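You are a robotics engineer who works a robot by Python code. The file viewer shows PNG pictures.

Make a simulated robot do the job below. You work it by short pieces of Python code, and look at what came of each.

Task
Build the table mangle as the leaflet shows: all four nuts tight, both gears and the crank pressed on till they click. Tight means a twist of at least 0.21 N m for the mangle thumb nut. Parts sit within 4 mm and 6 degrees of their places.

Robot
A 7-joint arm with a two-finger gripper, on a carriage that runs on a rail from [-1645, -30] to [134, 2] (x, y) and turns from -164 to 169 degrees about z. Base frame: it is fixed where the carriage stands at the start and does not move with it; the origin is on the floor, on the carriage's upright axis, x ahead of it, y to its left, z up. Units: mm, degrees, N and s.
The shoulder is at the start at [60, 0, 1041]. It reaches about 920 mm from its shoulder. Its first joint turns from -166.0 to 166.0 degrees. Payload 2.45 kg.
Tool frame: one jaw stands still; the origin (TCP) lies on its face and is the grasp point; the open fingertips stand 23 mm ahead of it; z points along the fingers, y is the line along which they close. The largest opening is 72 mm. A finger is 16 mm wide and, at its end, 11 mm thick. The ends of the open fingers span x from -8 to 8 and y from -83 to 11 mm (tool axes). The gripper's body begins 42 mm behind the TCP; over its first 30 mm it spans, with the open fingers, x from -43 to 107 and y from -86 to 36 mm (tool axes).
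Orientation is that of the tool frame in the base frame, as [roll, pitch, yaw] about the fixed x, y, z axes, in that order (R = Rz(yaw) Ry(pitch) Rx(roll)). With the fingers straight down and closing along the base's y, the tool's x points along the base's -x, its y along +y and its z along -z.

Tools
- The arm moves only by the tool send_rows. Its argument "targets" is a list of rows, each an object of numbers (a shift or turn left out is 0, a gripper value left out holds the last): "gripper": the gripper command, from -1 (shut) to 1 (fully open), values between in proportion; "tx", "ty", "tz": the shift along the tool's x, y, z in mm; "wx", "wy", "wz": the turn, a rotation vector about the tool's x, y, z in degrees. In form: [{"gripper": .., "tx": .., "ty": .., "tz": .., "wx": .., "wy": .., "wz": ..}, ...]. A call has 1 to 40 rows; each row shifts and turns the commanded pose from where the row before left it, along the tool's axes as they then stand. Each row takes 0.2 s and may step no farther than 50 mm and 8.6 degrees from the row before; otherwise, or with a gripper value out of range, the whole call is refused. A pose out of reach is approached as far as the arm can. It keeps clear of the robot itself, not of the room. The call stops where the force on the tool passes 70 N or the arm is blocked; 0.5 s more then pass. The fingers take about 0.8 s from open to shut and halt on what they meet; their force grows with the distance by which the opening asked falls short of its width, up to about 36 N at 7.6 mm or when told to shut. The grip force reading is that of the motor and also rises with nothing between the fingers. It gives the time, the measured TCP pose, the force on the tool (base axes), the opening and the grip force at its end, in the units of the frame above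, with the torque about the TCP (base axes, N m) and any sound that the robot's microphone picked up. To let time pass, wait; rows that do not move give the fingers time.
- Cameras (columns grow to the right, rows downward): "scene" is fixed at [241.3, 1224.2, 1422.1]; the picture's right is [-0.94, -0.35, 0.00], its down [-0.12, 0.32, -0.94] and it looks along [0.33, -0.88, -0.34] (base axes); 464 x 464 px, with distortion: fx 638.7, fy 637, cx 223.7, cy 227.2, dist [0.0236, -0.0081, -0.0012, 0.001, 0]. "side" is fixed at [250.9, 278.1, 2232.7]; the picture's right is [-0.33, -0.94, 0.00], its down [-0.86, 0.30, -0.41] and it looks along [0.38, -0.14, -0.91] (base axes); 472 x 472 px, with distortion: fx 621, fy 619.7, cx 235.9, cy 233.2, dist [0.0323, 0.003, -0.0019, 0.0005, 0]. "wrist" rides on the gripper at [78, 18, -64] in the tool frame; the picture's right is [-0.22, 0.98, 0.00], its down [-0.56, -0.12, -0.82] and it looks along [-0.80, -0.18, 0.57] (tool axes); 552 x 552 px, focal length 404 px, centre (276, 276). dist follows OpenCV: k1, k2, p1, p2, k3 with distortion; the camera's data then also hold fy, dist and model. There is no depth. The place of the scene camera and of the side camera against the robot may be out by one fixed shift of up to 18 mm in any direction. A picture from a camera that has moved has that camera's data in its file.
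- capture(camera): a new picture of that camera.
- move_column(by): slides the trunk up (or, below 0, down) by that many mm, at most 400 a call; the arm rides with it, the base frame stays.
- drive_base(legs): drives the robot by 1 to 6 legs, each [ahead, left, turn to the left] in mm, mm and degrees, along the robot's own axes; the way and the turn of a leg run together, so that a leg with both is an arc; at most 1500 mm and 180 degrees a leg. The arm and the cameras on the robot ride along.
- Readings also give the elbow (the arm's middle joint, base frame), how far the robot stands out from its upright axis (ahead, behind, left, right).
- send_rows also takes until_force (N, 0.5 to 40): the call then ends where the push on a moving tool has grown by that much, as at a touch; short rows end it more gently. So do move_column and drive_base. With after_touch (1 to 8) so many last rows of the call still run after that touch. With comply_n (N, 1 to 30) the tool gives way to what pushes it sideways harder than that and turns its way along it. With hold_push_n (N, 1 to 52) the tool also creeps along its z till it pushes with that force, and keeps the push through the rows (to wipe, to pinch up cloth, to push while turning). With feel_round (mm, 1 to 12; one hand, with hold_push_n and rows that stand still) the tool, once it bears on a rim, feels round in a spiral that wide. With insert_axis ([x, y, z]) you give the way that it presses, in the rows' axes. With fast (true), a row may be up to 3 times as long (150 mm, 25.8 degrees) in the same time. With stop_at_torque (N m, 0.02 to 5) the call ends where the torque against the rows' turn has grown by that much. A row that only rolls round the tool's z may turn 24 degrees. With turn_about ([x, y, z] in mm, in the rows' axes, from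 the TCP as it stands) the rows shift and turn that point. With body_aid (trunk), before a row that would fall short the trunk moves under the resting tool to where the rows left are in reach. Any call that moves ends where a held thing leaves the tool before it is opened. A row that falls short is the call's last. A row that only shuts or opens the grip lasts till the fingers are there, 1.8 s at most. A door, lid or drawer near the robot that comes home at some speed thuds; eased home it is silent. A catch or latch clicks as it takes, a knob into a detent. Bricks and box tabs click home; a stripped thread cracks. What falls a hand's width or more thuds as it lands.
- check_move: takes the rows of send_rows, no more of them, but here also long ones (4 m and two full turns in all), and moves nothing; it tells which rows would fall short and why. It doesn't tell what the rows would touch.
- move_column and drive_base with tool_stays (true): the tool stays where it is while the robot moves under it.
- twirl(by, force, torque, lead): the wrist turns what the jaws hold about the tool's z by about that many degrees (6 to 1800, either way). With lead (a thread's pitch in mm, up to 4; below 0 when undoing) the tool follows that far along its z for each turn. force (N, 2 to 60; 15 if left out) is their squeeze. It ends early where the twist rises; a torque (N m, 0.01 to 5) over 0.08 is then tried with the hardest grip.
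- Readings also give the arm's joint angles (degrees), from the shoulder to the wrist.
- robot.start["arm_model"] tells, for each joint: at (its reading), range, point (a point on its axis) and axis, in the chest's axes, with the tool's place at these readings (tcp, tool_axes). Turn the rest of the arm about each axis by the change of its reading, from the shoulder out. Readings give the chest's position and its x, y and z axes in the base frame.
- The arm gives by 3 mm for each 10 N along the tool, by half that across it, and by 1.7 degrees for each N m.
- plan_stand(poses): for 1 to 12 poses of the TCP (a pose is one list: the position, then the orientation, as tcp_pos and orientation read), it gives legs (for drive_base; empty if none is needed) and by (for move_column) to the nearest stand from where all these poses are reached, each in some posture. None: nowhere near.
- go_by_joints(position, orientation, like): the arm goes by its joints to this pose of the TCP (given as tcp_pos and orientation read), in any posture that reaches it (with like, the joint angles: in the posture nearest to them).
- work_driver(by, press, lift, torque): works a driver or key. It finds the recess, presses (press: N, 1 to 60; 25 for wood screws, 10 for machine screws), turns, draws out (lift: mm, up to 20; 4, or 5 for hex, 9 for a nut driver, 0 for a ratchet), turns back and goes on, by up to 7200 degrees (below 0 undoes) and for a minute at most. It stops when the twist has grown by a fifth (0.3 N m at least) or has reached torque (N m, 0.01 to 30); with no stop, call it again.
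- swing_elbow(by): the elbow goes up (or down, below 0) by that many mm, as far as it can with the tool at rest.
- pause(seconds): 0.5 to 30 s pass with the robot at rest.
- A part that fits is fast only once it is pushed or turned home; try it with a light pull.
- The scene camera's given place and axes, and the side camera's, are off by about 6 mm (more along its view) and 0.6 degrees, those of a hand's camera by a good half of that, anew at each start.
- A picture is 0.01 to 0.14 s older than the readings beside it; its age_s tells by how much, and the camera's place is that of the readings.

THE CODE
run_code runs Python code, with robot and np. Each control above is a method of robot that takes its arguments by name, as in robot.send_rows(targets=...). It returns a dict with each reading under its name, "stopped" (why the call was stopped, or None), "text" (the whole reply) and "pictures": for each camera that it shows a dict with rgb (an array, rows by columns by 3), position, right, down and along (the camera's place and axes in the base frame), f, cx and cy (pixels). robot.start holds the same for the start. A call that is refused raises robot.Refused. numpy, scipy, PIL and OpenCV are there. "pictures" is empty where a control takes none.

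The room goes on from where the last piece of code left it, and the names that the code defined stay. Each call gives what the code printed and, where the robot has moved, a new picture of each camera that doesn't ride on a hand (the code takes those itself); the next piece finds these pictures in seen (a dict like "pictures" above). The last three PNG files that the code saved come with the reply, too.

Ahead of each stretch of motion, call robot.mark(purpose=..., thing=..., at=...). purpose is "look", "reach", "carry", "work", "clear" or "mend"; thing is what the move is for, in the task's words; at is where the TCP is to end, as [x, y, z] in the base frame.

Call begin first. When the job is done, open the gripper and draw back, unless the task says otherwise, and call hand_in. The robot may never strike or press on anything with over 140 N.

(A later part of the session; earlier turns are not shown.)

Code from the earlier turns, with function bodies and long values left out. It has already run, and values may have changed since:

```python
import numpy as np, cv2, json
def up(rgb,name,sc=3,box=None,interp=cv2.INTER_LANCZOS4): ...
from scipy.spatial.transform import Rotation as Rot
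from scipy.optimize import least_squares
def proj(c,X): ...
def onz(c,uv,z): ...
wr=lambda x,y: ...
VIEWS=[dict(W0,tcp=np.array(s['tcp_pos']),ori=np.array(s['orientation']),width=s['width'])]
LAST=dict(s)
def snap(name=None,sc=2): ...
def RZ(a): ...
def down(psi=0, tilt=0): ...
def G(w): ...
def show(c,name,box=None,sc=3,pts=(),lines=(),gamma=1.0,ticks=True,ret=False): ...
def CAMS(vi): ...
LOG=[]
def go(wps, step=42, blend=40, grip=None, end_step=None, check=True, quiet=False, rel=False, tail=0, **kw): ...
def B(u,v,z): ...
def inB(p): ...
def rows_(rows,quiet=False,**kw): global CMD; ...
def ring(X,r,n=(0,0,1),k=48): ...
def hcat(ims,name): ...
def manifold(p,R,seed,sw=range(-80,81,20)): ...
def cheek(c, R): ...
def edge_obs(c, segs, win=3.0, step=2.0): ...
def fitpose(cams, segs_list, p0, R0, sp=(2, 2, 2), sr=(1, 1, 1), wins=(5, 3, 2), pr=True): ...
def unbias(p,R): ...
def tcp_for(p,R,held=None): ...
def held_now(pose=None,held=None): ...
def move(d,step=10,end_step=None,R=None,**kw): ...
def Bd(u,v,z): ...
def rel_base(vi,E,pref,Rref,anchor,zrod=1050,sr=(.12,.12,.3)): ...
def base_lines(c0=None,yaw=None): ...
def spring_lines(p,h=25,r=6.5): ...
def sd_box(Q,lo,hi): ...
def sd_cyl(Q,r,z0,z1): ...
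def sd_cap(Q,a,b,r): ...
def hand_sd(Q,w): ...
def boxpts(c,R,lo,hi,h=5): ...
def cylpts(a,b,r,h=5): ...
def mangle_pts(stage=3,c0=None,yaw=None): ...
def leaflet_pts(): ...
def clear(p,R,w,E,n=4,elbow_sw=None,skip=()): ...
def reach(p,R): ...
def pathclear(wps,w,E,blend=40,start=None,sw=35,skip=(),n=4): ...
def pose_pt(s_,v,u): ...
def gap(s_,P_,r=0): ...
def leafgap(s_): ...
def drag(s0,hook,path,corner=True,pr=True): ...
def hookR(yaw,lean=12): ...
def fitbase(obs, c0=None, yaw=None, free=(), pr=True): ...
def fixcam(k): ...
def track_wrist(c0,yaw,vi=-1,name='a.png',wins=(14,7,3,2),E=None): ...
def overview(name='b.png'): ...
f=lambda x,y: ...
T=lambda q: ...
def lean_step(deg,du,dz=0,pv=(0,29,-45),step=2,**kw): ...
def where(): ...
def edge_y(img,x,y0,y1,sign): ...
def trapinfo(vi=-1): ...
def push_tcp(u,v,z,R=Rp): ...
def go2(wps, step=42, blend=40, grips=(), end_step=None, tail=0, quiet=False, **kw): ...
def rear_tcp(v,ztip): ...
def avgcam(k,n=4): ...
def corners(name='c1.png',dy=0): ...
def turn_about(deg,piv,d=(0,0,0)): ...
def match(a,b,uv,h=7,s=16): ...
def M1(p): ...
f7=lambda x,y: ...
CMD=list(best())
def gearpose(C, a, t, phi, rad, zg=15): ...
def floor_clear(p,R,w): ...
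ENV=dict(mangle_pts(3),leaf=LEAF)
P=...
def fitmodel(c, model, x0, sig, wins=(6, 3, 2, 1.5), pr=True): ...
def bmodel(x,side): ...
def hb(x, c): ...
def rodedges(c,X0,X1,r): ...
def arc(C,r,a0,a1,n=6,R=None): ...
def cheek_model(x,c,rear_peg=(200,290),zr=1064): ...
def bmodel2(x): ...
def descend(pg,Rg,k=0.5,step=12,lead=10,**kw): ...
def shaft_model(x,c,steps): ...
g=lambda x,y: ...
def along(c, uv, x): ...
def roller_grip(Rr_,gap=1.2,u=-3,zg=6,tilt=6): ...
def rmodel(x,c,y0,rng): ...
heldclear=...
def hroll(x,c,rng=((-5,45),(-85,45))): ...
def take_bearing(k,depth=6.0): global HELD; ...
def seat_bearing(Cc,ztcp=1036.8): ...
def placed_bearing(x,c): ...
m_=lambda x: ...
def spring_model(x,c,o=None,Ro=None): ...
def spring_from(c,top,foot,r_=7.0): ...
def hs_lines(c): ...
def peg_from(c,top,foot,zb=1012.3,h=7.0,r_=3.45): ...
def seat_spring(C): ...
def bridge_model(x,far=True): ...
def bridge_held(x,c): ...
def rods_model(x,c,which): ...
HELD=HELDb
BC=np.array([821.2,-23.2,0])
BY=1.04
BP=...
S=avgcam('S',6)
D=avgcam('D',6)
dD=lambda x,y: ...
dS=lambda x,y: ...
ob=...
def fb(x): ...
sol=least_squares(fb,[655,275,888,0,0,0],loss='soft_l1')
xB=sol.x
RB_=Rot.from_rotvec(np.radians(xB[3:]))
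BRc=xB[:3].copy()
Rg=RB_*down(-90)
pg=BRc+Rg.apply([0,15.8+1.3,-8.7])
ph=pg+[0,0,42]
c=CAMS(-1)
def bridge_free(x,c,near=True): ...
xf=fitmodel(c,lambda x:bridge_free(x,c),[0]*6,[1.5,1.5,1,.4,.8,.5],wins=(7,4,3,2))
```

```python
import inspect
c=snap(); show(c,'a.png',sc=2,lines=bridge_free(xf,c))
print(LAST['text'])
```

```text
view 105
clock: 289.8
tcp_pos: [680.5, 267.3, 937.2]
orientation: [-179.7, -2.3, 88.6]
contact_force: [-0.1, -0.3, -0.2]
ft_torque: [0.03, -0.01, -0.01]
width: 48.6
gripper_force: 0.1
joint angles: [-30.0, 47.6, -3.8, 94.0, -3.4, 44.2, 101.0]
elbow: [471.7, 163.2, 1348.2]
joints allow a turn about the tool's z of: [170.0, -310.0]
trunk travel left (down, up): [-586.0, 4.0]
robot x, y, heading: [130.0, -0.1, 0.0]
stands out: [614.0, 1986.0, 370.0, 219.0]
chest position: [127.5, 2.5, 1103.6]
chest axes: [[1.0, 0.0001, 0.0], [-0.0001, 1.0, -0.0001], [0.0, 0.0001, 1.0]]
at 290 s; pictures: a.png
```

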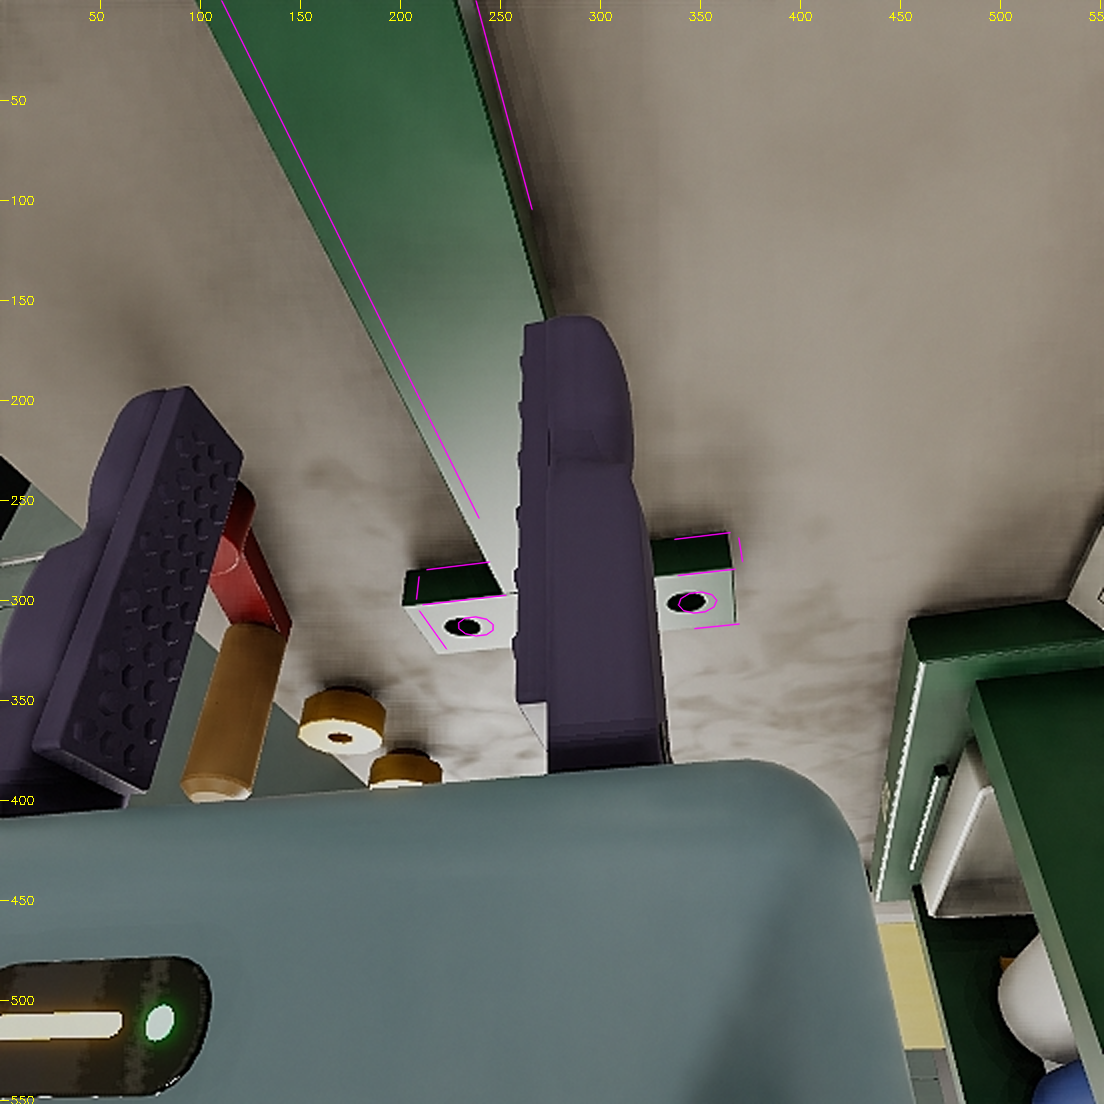

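```python
c=CAMS(105); x2=fitmodel(c,lambda x:bridge_free(x,c),xf,[3,3,1.5,1,1,2]); show(c,'a.png',sc=2,lines=bridge_free(x2,c))
print(HELD, Rg.as_matrix().round(3), RB_.as_euler('xyz',degrees=True))
```

```text
  edges [-0.1, -0.0, -0.0, -0.0, 0.0, 0.1, 0.1, 0.3, -0.0, -0.1, 0.6, 0.6, 0.5, -0.0, -0.5, -0.3, 0.2, 0.4, 0.3, 0.6, 0.1, 0.4, 0.6, 0.2, -0.3, -0.3, 0.3, 0.4, 0.3, 0.2]
  x [-1.92, 0.06, 0.76, 0.23, -0.41, 0.19] sd [0.11, 0.68, 0.29, 0.22, 0.18, 0.1]
(array([  0.3, -15.6,   7.2]), Rotation.from_matrix(array([[ 0.,  1., -0.],
                            [ 1., -0., -0.],
                            [-0., -0., -1.]]))) [[ 0.  1. -0.]
 [ 1. -0.  0.]
 [ 0. -0. -1.]] [ 2.5  0.3 -1.5]
at 290 s; pictures: a.png
```

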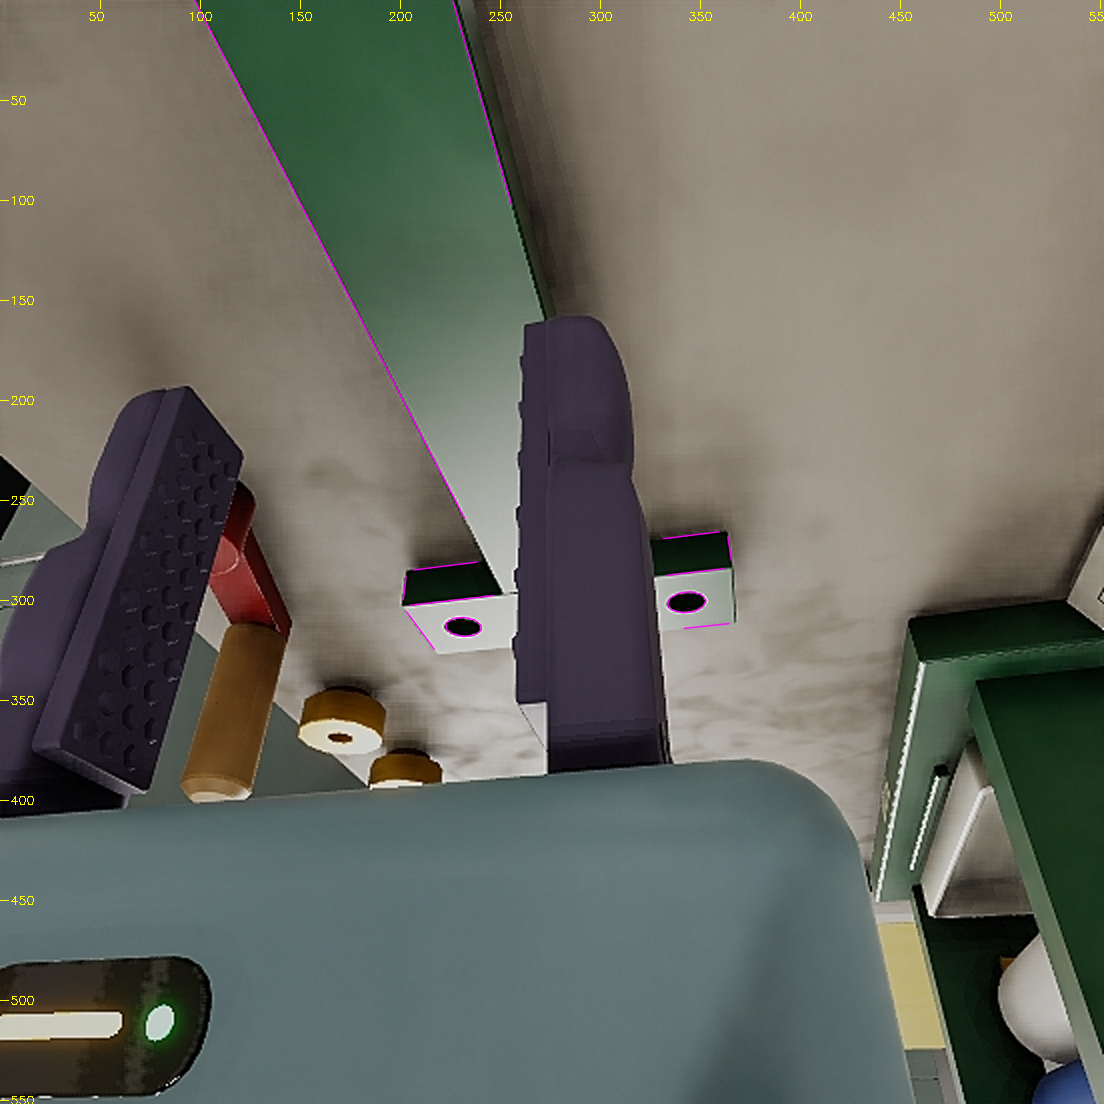

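```python
for L in LOG[-5:]:
    print(L['q'],L['F'],L['stopped'],len(L['rows']))
    print('   ',[ (round(np.linalg.norm([r.get('tx',0),r.get('ty',0),r.get('tz',0)])),round(np.linalg.norm([r.get('wx',0),r.get('wy',0),r.get('wz',0)]),1),r.get('gripper')) for r in L['rows']])
print(list(ENV))
```

```text
[-44.   52.5  -3.5  91.4  -6.1  42.1 118. ] [-0.3, -0.3, 0.3] None 5
    [(8, np.float64(0.1), None), (11, np.float64(0.1), None), (11, np.float64(0.1), None), (10, np.float64(0.0), None), (5, np.float64(0.0), None)]
[-44.   52.6  -3.5  91.3  -6.1  42.2 118. ] [-1.0, 0.1, -1.3] None 1
    [(0, np.float64(0.0), -1)]
[-35.3  34.4  -5.1  86.5 -15.8  69.4 101.3] [0.5, 0.3, -5.5] None 8
    [(19, np.float64(0.0), None), (31, np.float64(0.0), None), (34, np.float64(0.0), None), (35, np.float64(0.0), None), (35, np.float64(0.0), None), (34, np.float64(0.0), None), (27, np.float64(0.0), None), (18, np.float64(0.0), None)]
[-30.8  33.8  -5.9  86.2 -15.6  70.5  95.6] [0.1, -0.5, 0.6] stopped in row 4: the held thing left the tool; the commanded pose is now the measured one 14
    [(18, np.float64(0.1), None), (30, np.float64(0.2), None), (33, np.float64(0.2), None), (33, np.float64(0.2), None), (33, np.float64(0.2), None), (33, np.float64(0.2), None), (33, np.float64(0.2), None), (33, np.float64(0.2), None), (33, np.float64(0.2), None), (33, np.float64(0.1), None), (32, np.float64(0.0), None), (22, np.float64(0.0), None), (13, np.float64(0.0), None), (7, np.float64(0.0), None)]
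[-30.   47.6  -3.8  94.   -3.4  44.2 101. ] [-0.1, -0.3, -0.2] None 7
    [(19, np.float64(0.3), 0.33333333333333326), (32, np.float64(0.6), None), (35, np.float64(0.6), None), (34, np.float64(0.6), None), (26, np.float64(0.2), None), (18, np.float64(0.0), None), (9, np.float64(0.0), None)]
['base', 'tray', 'cheekL', 'rodL', 'cheekR', 'rodR', 'leaf', 'handle', 'rollW', 'rollB', 'springs']
at 290 s; pictures: none, as the robot has not moved
```

```python
o=BRc+x2[:3]
pg=o+Rg.apply([0,17.0,-7.5]); print(pg, 'tips z', (pg+Rg.apply([0,0,23]))[2], (pg+Rg.apply([-8,-59,23]))[2],(pg+Rg.apply([8,11,23]))[2])
robot.mark(purpose='mend',thing='bridge',at=pg.tolist())
r=go([(pg,Rg)],step=14,end_step=3,rel=True,until_force=6)
c=snap(); c=CAMS(-1)
x3=fitmodel(c,lambda x:bridge_free(x,c),x2,[3,3,1.5,1,1,2]); show(c,'a.png',sc=2,lines=bridge_free(x3,c))
print('bridge in tool',c['tR'].inv().apply(BRc+x3[:3]-c['tp']))
```

```text
[680.2 267.3 894.5] tips z 871.4970507989677 871.423414081914 871.7986846778431
t 292.3 F [-0.3, -0.3, -0.2] T [0.02, 0.01, 0.02] w 48.6 gf 0.1 q [-29.8, 51.6, -3.2, 94.2, -1.0, 39.0, 101.6] stop stopped in row 4: the force on the tool changed by as much as was asked; the commanded pose now lies on the row's line, as far along as the tool got
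   > stopped in row 4: the force on the tool changed by as much as was asked; the commanded pose now lies on the row's line, as far along as the tool got
   at [680.2 268.5 897.6] cmd [681.8 267.2 897.6] dev [-1.6  1.3  0. ] [-0.06, 0.12, 0.36]
   to aim [0.1 1.3 3.2] [0.15, 0.09, 0.21] rows 4
view 106
  edges [-0.1, 0.0, -0.1, -0.1, -0.1, 0.1, -0.1, 0.3, -0.1, 1.1, 0.6, 0.6, 0.8, 0.2, -0.4, -0.3, 0.5, 0.7, 0.3, 0.1, 0.3, 0.5, 0.5, 0.5, 0.2, -0.1, 0.3, 0.4, 0.5, 0.2]
  x [-1.61, 0.18, 0.62, 0.23, -0.3, 0.29] sd [0.09, 0.65, 0.17, 0.12, 0.14, 0.08]
bridge in tool [ -1.3 -16.7  10.8]
at 292 s; pictures: scene, side, a.png
```

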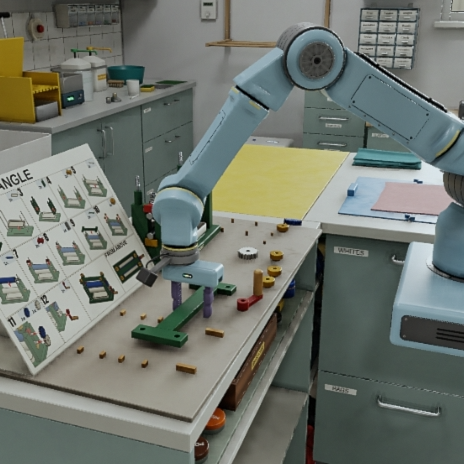

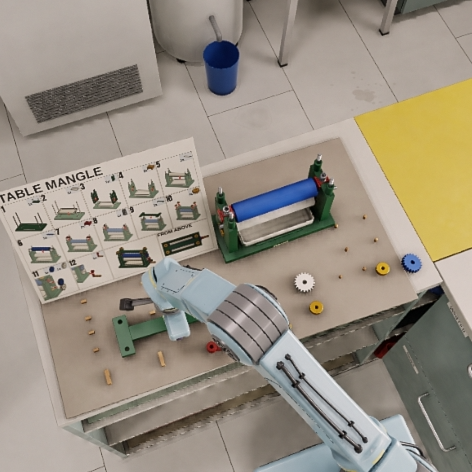

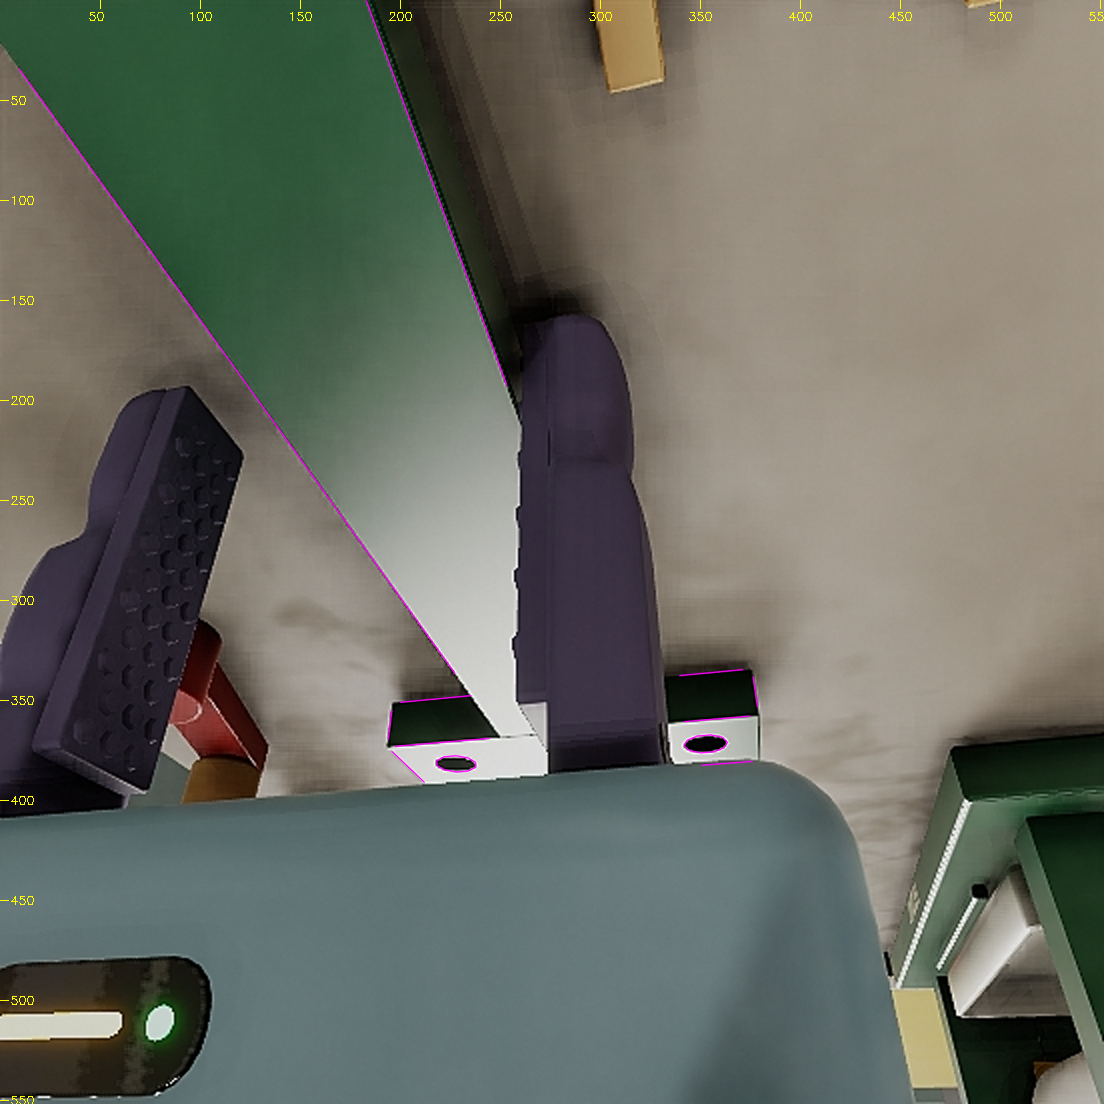

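```python
r=rows_([dict(tz=1.6,tx=-0.6),dict(tz=1.4,tx=-0.5)],until_force=4)
c=snap(); c=CAMS(-1)
x3=fitmodel(c,lambda x:bridge_free(x,c),x3,[3,3,1.5,1,1,2]); show(c,'a.png',sc=2,lines=bridge_free(x3,c))
print('bridge in tool',c['tR'].inv().apply(BRc+x3[:3]-c['tp']))
```

```text
t 293.1 F [0.3, -0.4, 0.3] T [0.02, -0.03, 0.01] w 48.6 gf 0.0 q [-29.5, 51.9, -3.2, 94.2, -0.9, 38.6, 101.4] stop None
   at [681.1 267.1 894.2] cmd [681.7 266.3 894.6] dev [-0.6  0.8 -0.4] [-0.16, 0.09, 0.33]
view 107
  edges [-0.1, 0.0, -0.1, -0.1, 0.1, 0.1, -0.1, 0.2, -0.1, -0.2, 0.6, 0.6, 0.4, 0.2, -0.4, 0.0, 0.2, 0.4, 0.5, 0.2, 0.5, 0.6, 0.6, 0.6, -0.3, -0.0, 0.6, 0.9, 0.4, 0.3]
  x [-1.3, 0.66, 0.4, 0.12, -0.38, 0.26] sd [0.09, 0.63, 0.16, 0.12, 0.14, 0.08]
bridge in tool [  0.8 -17.4   7.6]
at 293 s; pictures: scene, side, a.png
```

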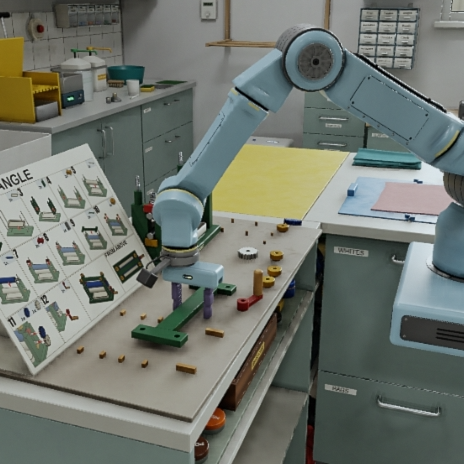

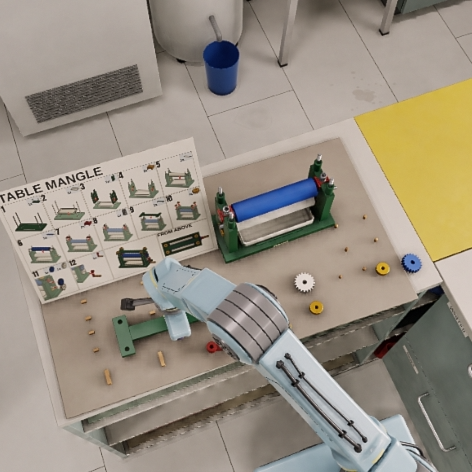

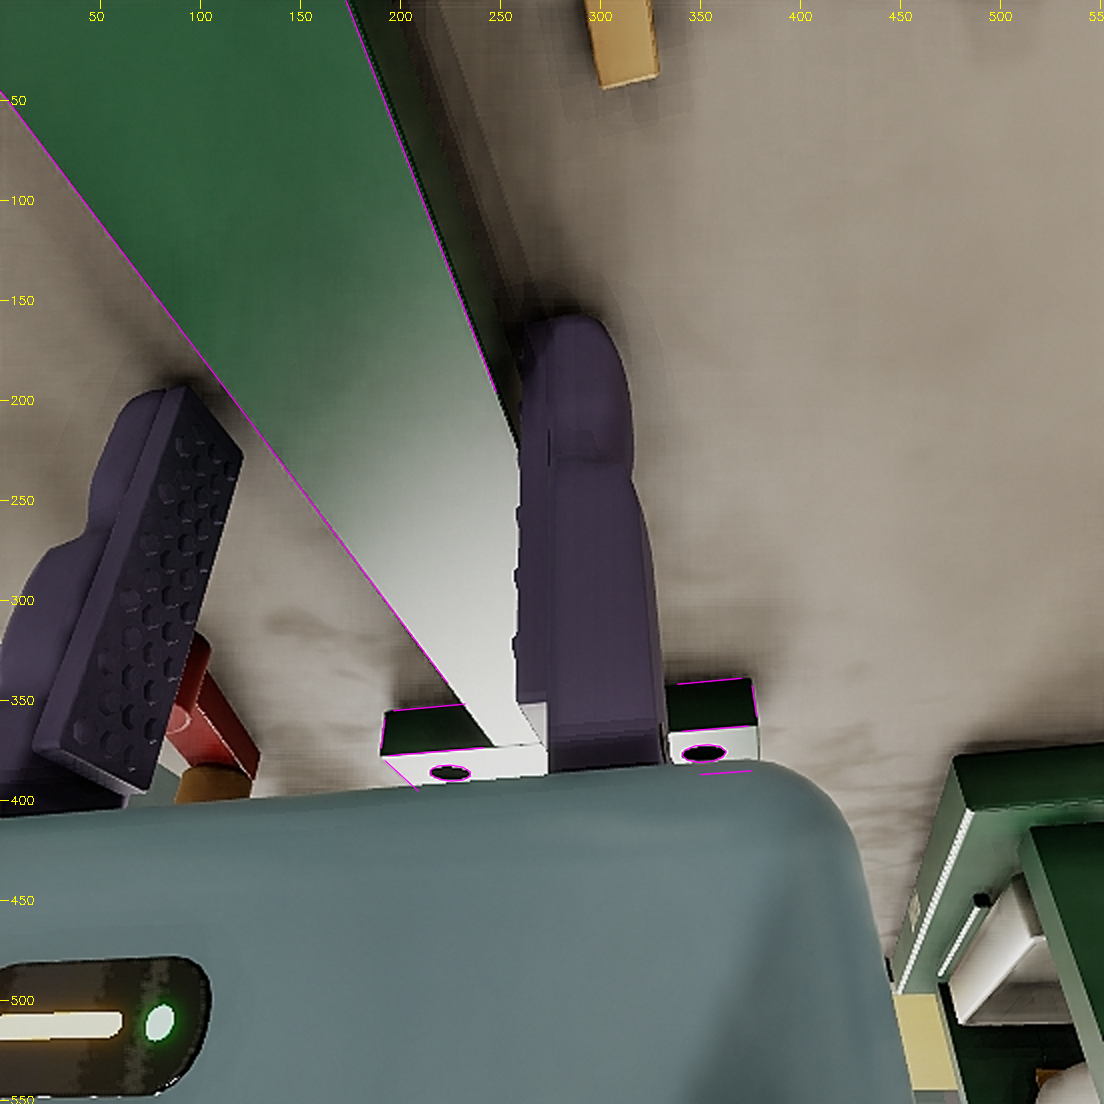

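```python
r=rows_([dict(gripper=-1)])
c=snap(); c=CAMS(-1)
x4=fitmodel(c,lambda x:bridge_free(x,c),x3+np.r_[1.2,0,0,0,0,0],[3,3,1.5,1,1,2]); show(c,'a.png',sc=2,lines=bridge_free(x4,c))
HELD=(c['tR'].inv().apply(BRc+x4[:3]-c['tp']), c['tR'].inv()*Rot.from_rotvec(np.radians(x4[3:6]))*RB_)
print(HELD[0],HELD[1].as_matrix().round(4))
ph,Rh=tcp_for(B(0,0,1088),RZ(BY)); print(ph,Rh.as_euler('xyz',degrees=True))
p0=CMD[0]
wps=[(p0+[0,0,60],CMD[1]),(np.r_[p0[0]+10,p0[1]-40,1125],Rh),(np.r_[ph[0]-25,ph[1]+35,1125],Rh),(ph+[0,0,12],Rh),(ph,Rh)]
heldclear(wps,BP,ENV,blend=60); pathclear(wps,32,ENV,blend=60)
```

```text
t 294.0 F [0.5, 1.1, -0.3] T [0.11, 0.05, 0.04] w 31.7 gf 35.7 q [-29.5, 52.0, -3.2, 94.0, -0.8, 38.8, 101.4] stop None
   > mean force: [-0.14, 0.29, 0.35]
   at [681.4 266.6 894.3] cmd [681.7 266.3 894.6] dev [-0.4  0.4 -0.3] [-0.14, 0.07, 0.36]
view 108
  edges [-0.0, 0.0, -0.1, -0.0, 0.1, 0.0, 0.1, 0.2, -0.1, -0.3, 0.7, 0.8, 0.8, 0.2, -0.4, 0.0, 0.3, 0.5, 0.6, 0.3, 0.4, 0.5, 0.4, 0.3, -0.1, -0.1, 0.7, 1.0, 0.6, 0.5]
  x [0.05, -0.0, 0.47, 0.09, -0.47, 0.22] sd [0.08, 0.62, 0.15, 0.12, 0.14, 0.08]
[  0.6 -16.3   7.6] [[ 0.  1. -0.]
 [ 1. -0. -0.]
 [-0. -0. -1.]]
[ 837.5  -23.5 1095.5] [-179.5    0.    91. ]
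   held clear [(7.5, ('endL', 'rodL'), np.float64(1.0)), (7.5, ('endR', 'rodR'), np.float64(1.0)), (19.2, ('beam', 'rodL'), np.float64(1.0)), (19.4, ('beam', 'rodR'), np.float64(1.0)), (38.7, ('endL', 'cheekL'), np.float64(1.0))]
   clear [(33, ('fix', 'rodL'), np.float64(0.73)), (50, ('mov', 'rodL'), np.float64(0.78)), (61, ('fix', 'rollB'), np.float64(1.0)), (62, ('mov', 'rollB'), np.float64(1.0))] reach 675
at 294 s; pictures: scene, side, a.png
```

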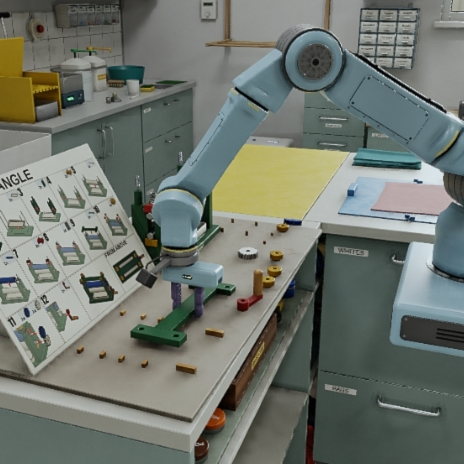

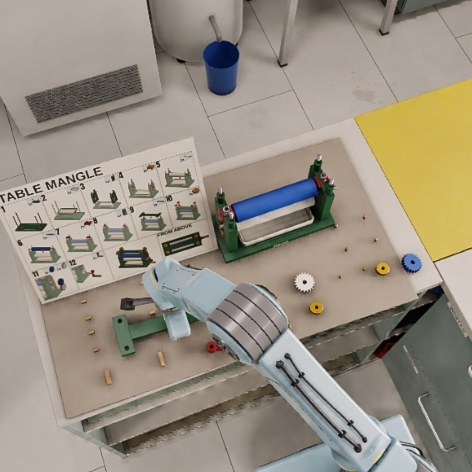

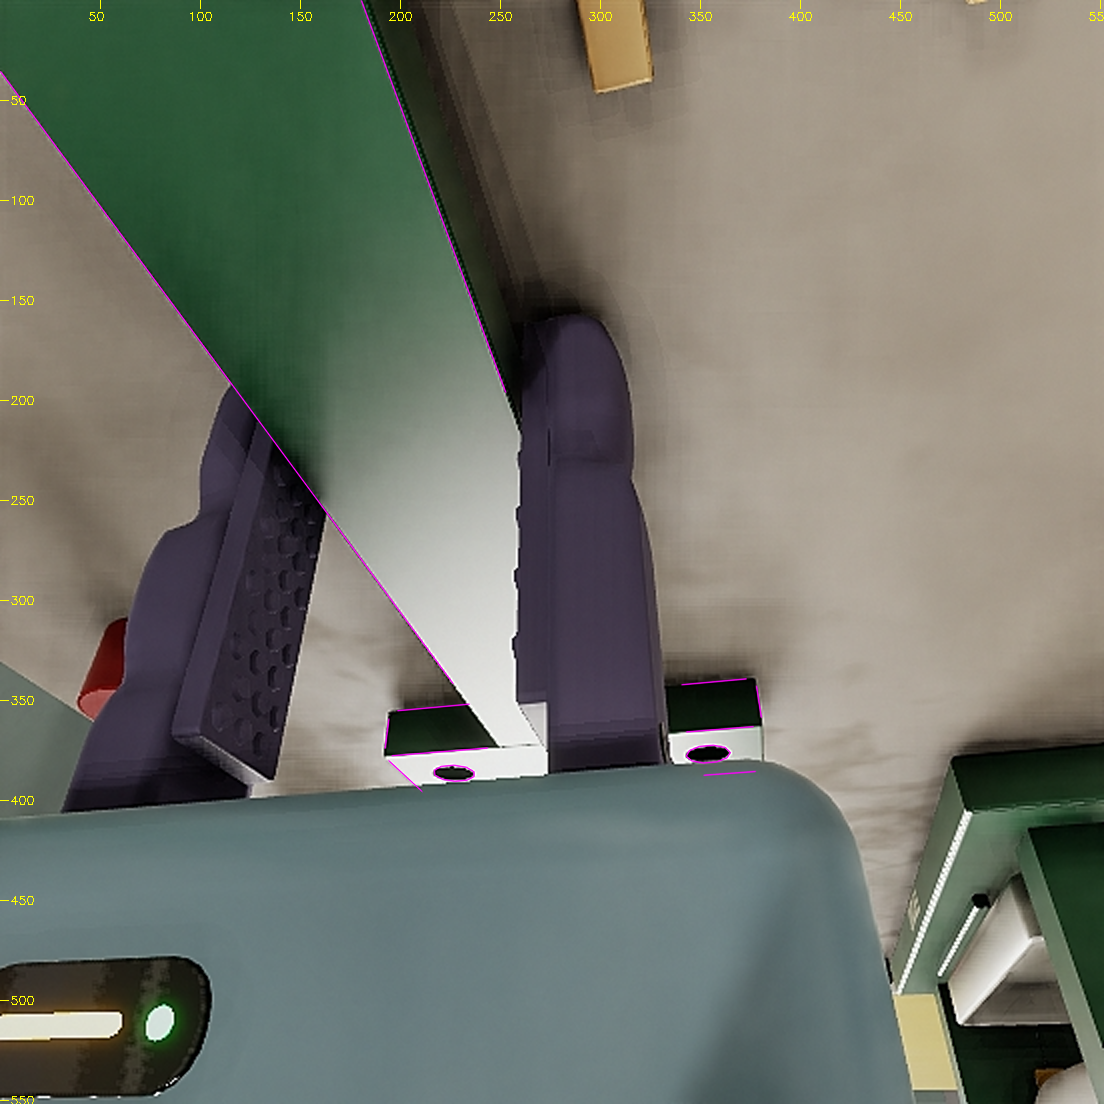

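```python
ph,Rh=tcp_for(B(0,0,1092),RZ(BY))
wps=[(p0+[0,0,60],CMD[1]),(np.r_[p0[0]+10,p0[1]-40,1125],Rh),(np.r_[ph[0]-25,ph[1]+35,1125],Rh),(ph+[0,0,12],Rh),(ph,Rh)]
robot.mark(purpose='carry',thing='bridge',at=ph.tolist())
r=go(wps,step=28,blend=60,end_step=5)
c=snap(); c=CAMS(-1)
xh=fitmodel(c,lambda x:bridge_held(x,c),np.zeros(6),[1.5,1,1,1,1,1]); 
show(c,'a.png',sc=2,lines=bridge_held(xh,c))
```

```text
t 298.9 F [-0.4, -0.6, -4.1] T [0.0, -0.1, -0.02] w 31.7 gf 36.3 q [-1.5, 49.3, -8.3, 58.2, -19.2, 87.4, 57.5] stop None
   at [ 839.1  -23.4 1098.5] cmd [ 837.5  -23.5 1099.5] dev [ 1.5  0.1 -1. ] [-0.11, 0.07, 0.08]
   to aim [ 1.5  0.1 -1. ] [-0.11, 0.07, 0.08] rows 21
view 109
  edges [0.1, -0.0, -0.0, 0.1, -0.2, -0.0, -0.3, -0.5, -0.0, -0.0, -0.1, 0.1, -0.4, 0.2, 0.2, 0.3, 0.4, 0.2, -0.0, -0.1, -0.0, -0.1, 0.0, 0.1, -0.1, 0.5, 0.9, 0.5, 0.3]
  x [0.11, -0.07, 0.0, 0.09, -0.13, 0.07] sd [0.68, 0.09, 0.16, 0.13, 0.13, 0.08]
at 299 s; pictures: scene, side, a.png
```

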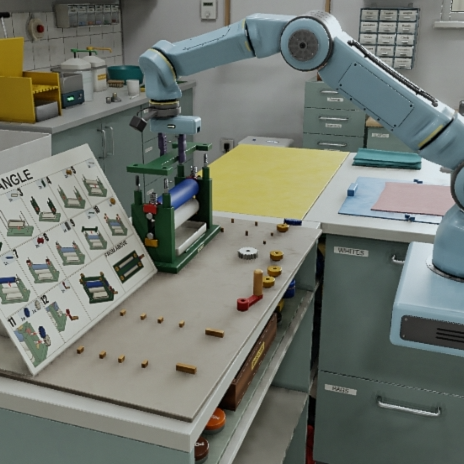

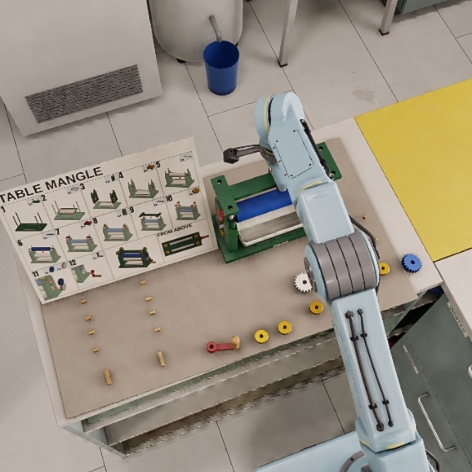

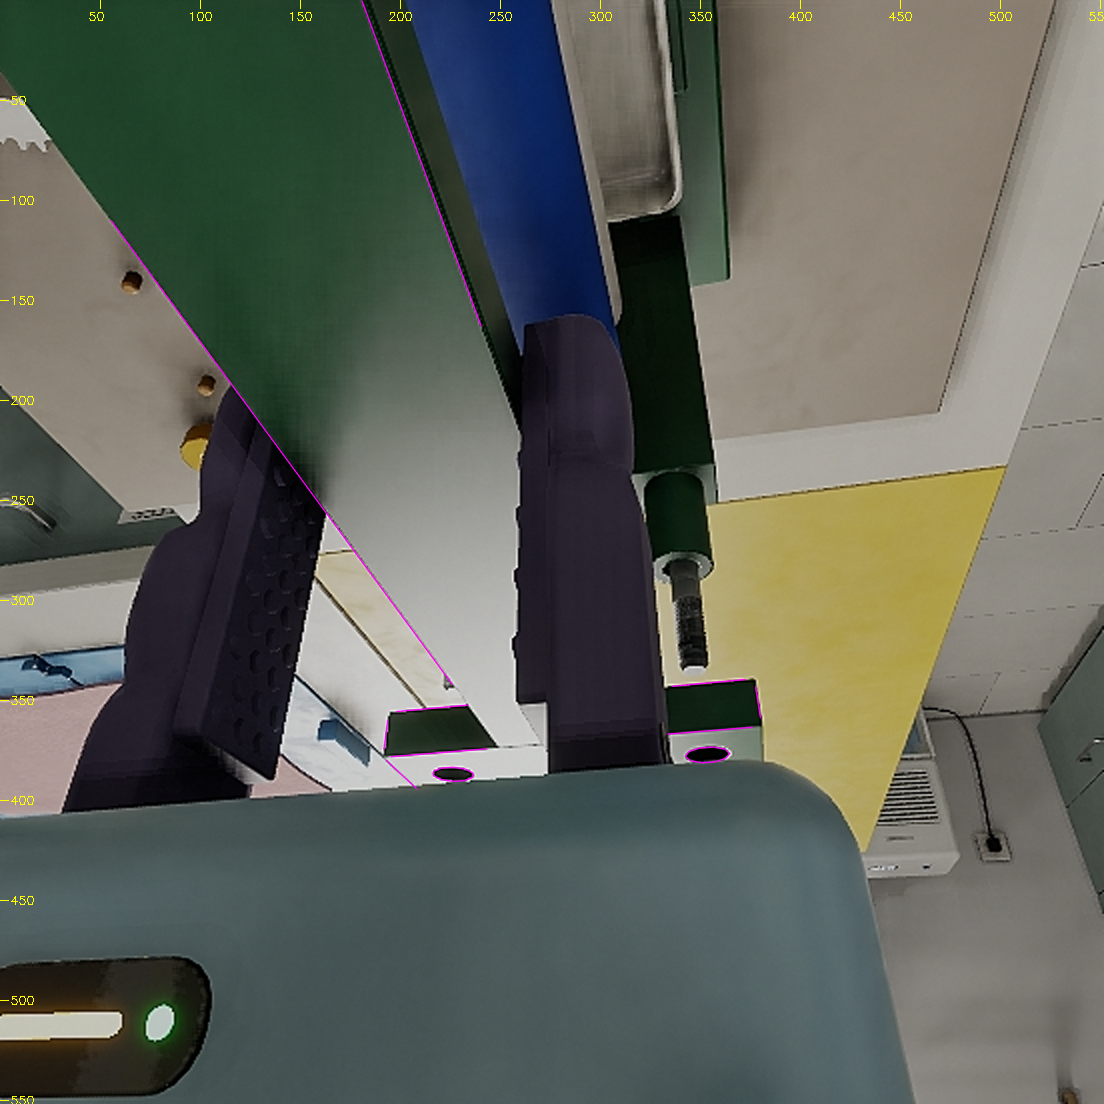

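```python
L=[]
for u in(-115,115):
    for v in(-32,32):
        L+=rodedges(c,B(u,v,1039),B(u,v,1069.5),4); L+=[ring(B(u,v,1069.5),4)]; L+=[ring(B(u,v,1039),8)]
a=show(c,None,box=(290,0,410,400),sc=4,lines=L+bridge_held(xh,c),gamma=0.6,ret=True)
b=show(c,None,box=(290,0,410,400),sc=4,gamma=0.6,ret=True)
hcat([a,b],'a.png')
S=avgcam('S'); D=avgcam('D')
o_,R_=held_now((c['tp'],c['tR']))
def bl(o,R):
    T=lambda u,v,z:o+R.apply([v,u,z]); out=[]
    for s in(-1,1):
        out+=[[T(s*100,-45,0),T(s*129.5,-45,0),T(s*129.5,45,0),T(s*100,45,0),T(s*100,-45,0)]]
        for v in(-32,32): out+=[ring(T(s*115,v,0),5.25)]
    return out
a=show(S,None,box=(120,120,230,230),sc=8,lines=L+bl(o_,R_),ret=True); b=show(D,None,box=(200,130,350,250),sc=7,lines=L+bl(o_,R_),ret=True); hcat([a,b],'b.png')
```

```text
at 299 s; pictures: a.png, b.png
```

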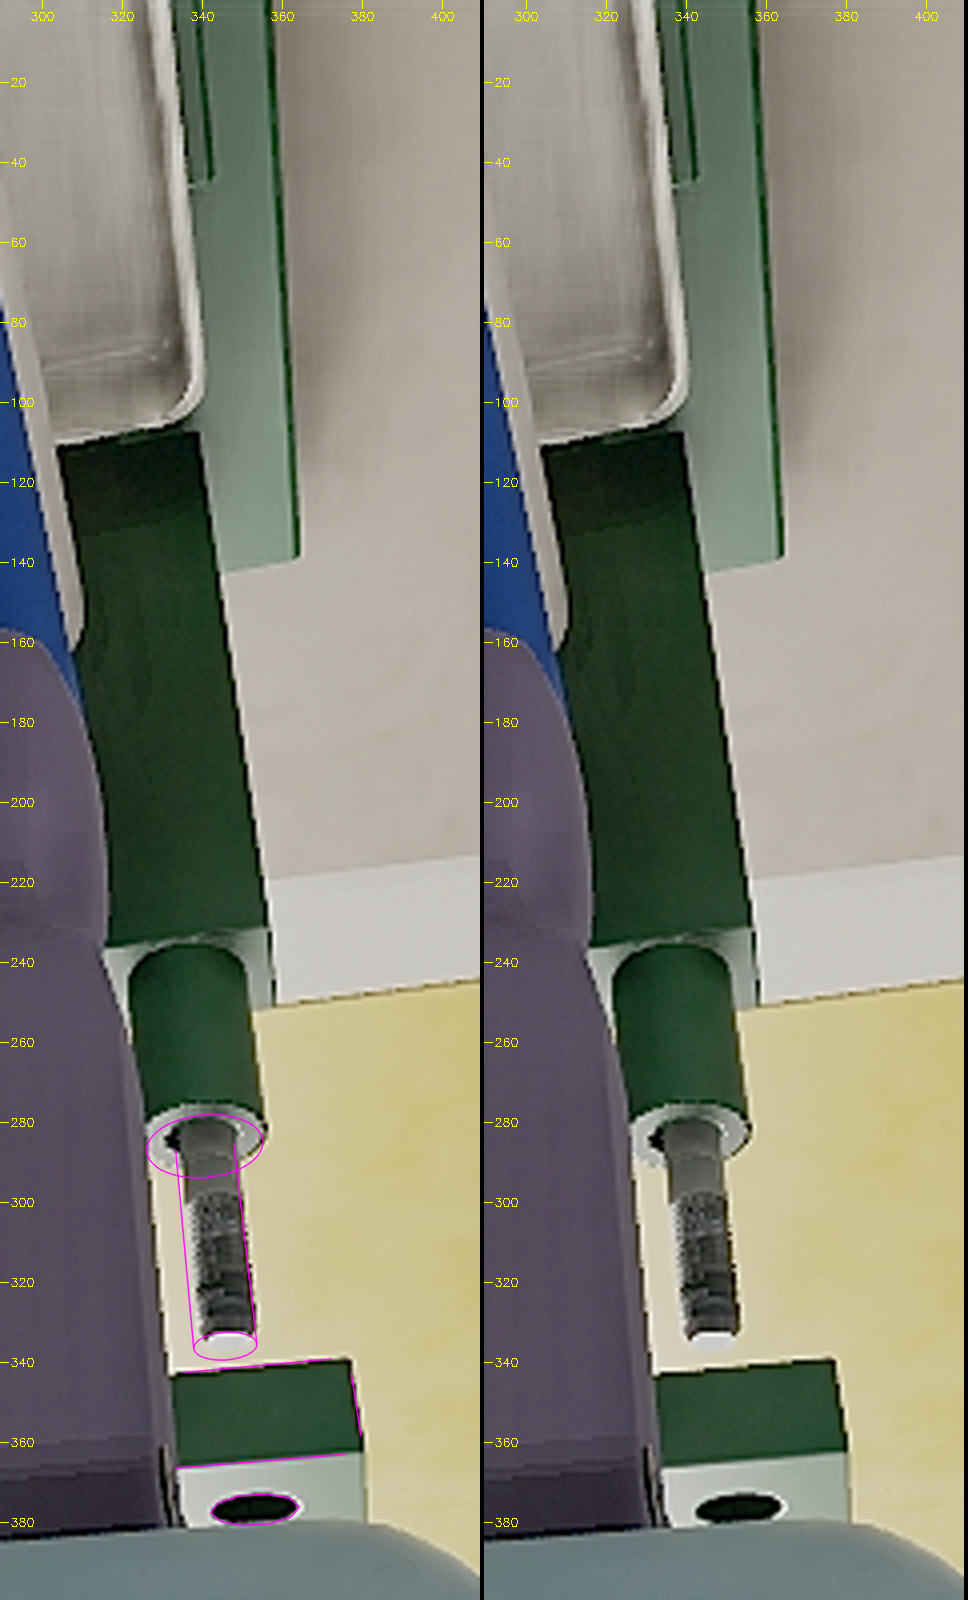

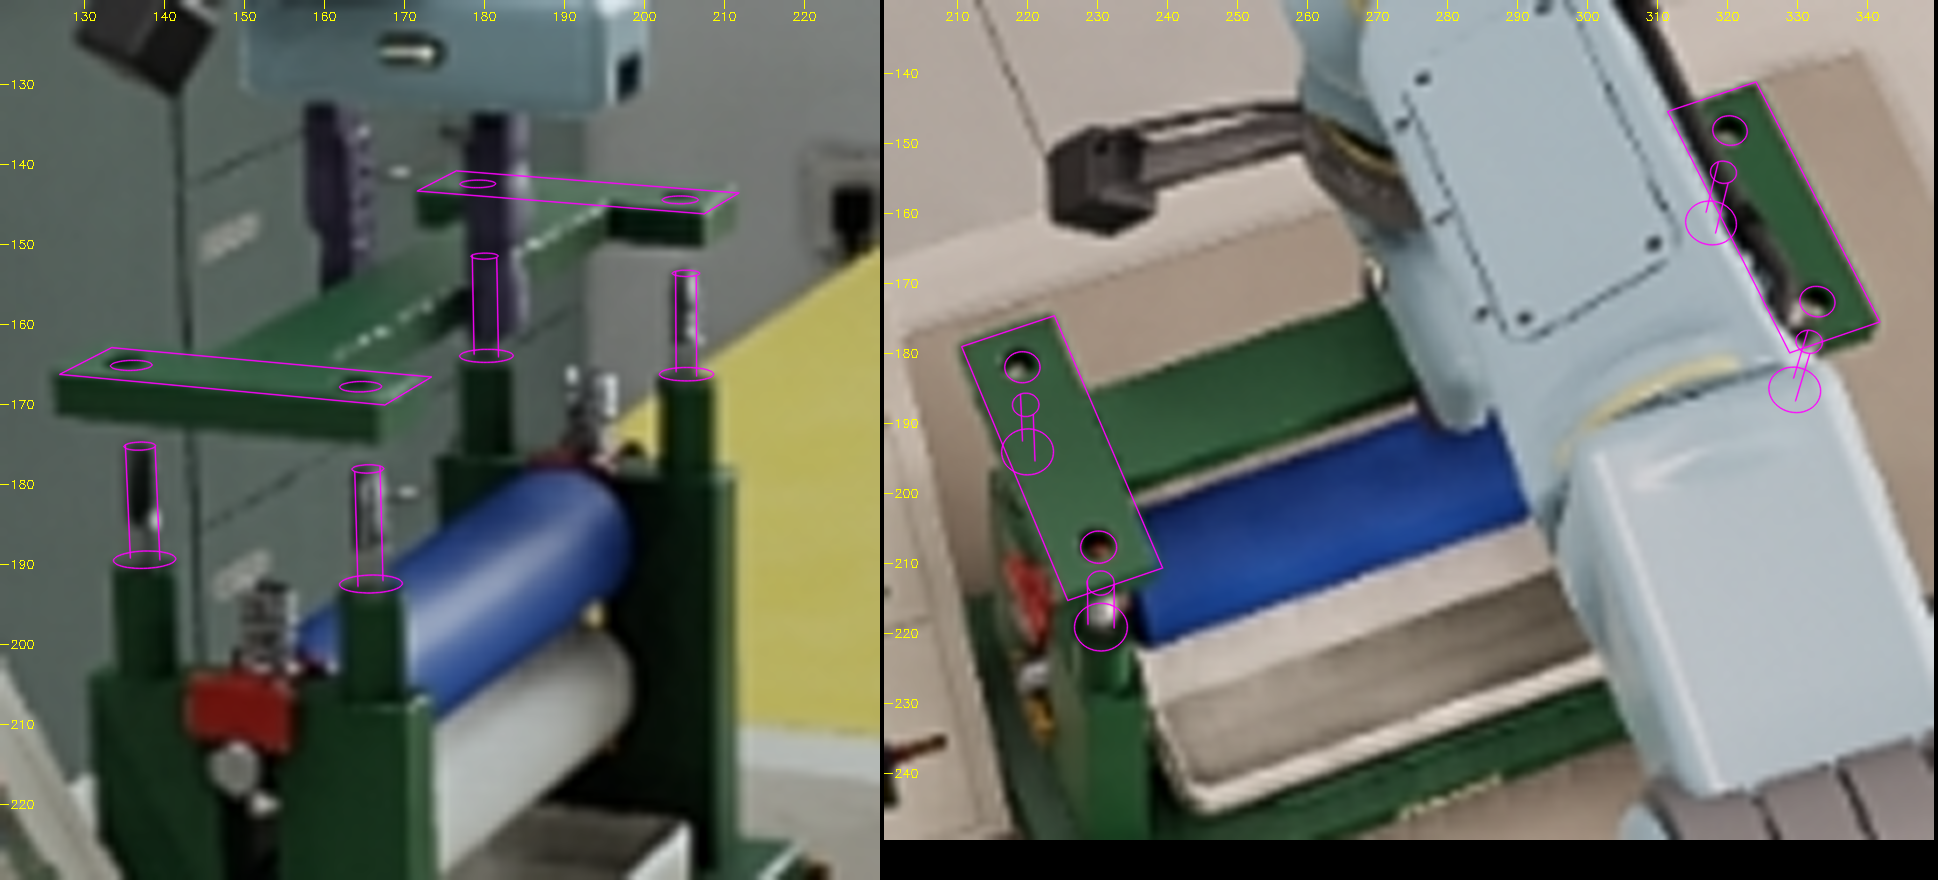

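```python
import types
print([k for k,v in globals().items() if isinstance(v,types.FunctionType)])
for k in ['base','tray','cheekR','rollW','rollB']:
    Q=np.array([inB(q) for q in ENV[k]]); print(k,Q.min(0),Q.max(0))
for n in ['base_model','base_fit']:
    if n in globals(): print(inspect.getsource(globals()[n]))
```

```text
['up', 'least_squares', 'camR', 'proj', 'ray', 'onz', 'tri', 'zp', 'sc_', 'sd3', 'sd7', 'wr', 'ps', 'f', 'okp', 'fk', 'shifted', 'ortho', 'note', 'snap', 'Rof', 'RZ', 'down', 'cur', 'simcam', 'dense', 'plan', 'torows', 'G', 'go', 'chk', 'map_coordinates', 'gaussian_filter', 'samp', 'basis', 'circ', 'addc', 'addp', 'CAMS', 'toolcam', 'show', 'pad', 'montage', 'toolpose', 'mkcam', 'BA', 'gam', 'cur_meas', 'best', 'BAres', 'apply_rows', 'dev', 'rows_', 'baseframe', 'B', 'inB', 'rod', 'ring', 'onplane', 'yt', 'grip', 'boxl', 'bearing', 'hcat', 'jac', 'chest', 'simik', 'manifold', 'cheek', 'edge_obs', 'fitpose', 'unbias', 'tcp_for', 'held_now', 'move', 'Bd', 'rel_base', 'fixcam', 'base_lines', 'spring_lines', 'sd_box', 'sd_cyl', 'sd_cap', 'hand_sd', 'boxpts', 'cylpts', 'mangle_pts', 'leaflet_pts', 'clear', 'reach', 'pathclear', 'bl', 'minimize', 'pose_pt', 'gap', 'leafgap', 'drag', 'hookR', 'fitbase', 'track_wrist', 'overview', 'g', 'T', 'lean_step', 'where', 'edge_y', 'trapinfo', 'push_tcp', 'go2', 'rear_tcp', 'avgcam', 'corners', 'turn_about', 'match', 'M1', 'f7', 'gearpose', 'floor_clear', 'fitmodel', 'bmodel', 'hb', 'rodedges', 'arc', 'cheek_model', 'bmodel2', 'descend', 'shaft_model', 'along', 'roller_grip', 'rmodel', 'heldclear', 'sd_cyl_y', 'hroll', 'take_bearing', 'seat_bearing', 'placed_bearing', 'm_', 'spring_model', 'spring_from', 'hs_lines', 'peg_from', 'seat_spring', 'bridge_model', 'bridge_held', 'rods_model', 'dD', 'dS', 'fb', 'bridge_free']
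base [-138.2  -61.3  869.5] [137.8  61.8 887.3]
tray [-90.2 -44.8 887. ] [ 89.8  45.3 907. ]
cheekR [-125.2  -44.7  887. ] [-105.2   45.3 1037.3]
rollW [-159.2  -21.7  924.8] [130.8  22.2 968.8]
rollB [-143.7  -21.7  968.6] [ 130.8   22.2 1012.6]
at 299 s; pictures: none, as the robot has not moved
```

```python
def frame_m(x,c):
    R=RZ(BY+x[3]); T=lambda u,v,z:BC+x[:3]+R.apply([v,u,z]); 
    sg=[[T(-40,61.5,887.3),T(-130,61.5,887.3)],[T(-138,50,887.3),T(-138,58,887.3)]]
    C=lambda u,v,z:T(u-115+x[4],v+x[5],z)
    sg+=[[C(10,45,900),C(10,45,1000)],[C(10,24,1010.2),C(10,43,1010.2)],[C(10,22,887.3),C(10,43,887.3)]]
    sg+=rodedges(c,T(-115,32,1052),T(-115,32,1066),3.55)+rodedges(c,T(-115,32,1042),T(-115,32,1047),3.95)
    sg+=rodedges(c,C(0,32,1015),C(0,32,1034),8)+arc(C(0,32,1039),7.8,50,130,4)+arc(T(-115,32,1069.5),3.2,50,130,3)
    return sg
xm=fitmodel(c,lambda x:frame_m(x,c),np.zeros(6),[1.5,1.5,1.5,.3,.7,.7],wins=(4,3,2,1.5))
a=show(c,None,box=(290,0,410,400),sc=4,lines=frame_m(xm,c),gamma=0.6,ret=True); hcat([a],'a.png')
hb_=(HELD[0]+xh[:3],Rot.from_rotvec(np.radians(xh[3:]))*HELD[1]); o_,R_=held_now((c['tp'],c['tR']),hb_)
for u in(-115,115):
    for v in(-32,32):
        print(u,v,(o_+R_.apply([v,u,-12])-(BC+xm[:3]+RZ(BY+xm[3]).apply([v,u,1069.5]))))
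print(R_.as_euler('xyz',degrees=True).round(2).tolist())
```

```text
edges [0.0, -0.2, -0.1, 0.1, -0.0, 0.4, -0.1, -0.1, -0.6, -0.5, 1.0, 0.7, -0.1, -0.4, 0.7, -1.0, -1.0, -1.2]
  x [0.49, -0.52, -0.08, 0.1, -0.06, -0.92] sd [0.33, 0.73, 0.69, 0.18, 0.52, 0.18]
-115 -32 [ 0.8  0.7 10.2]
-115 32 [ 0.8  0.6 10. ]
115 -32 [1.1 0.7 9.3]
115 32 [1.1 0.6 9.1]
[-0.23, 0.17, 1.05]
at 299 s; pictures: a.png
```

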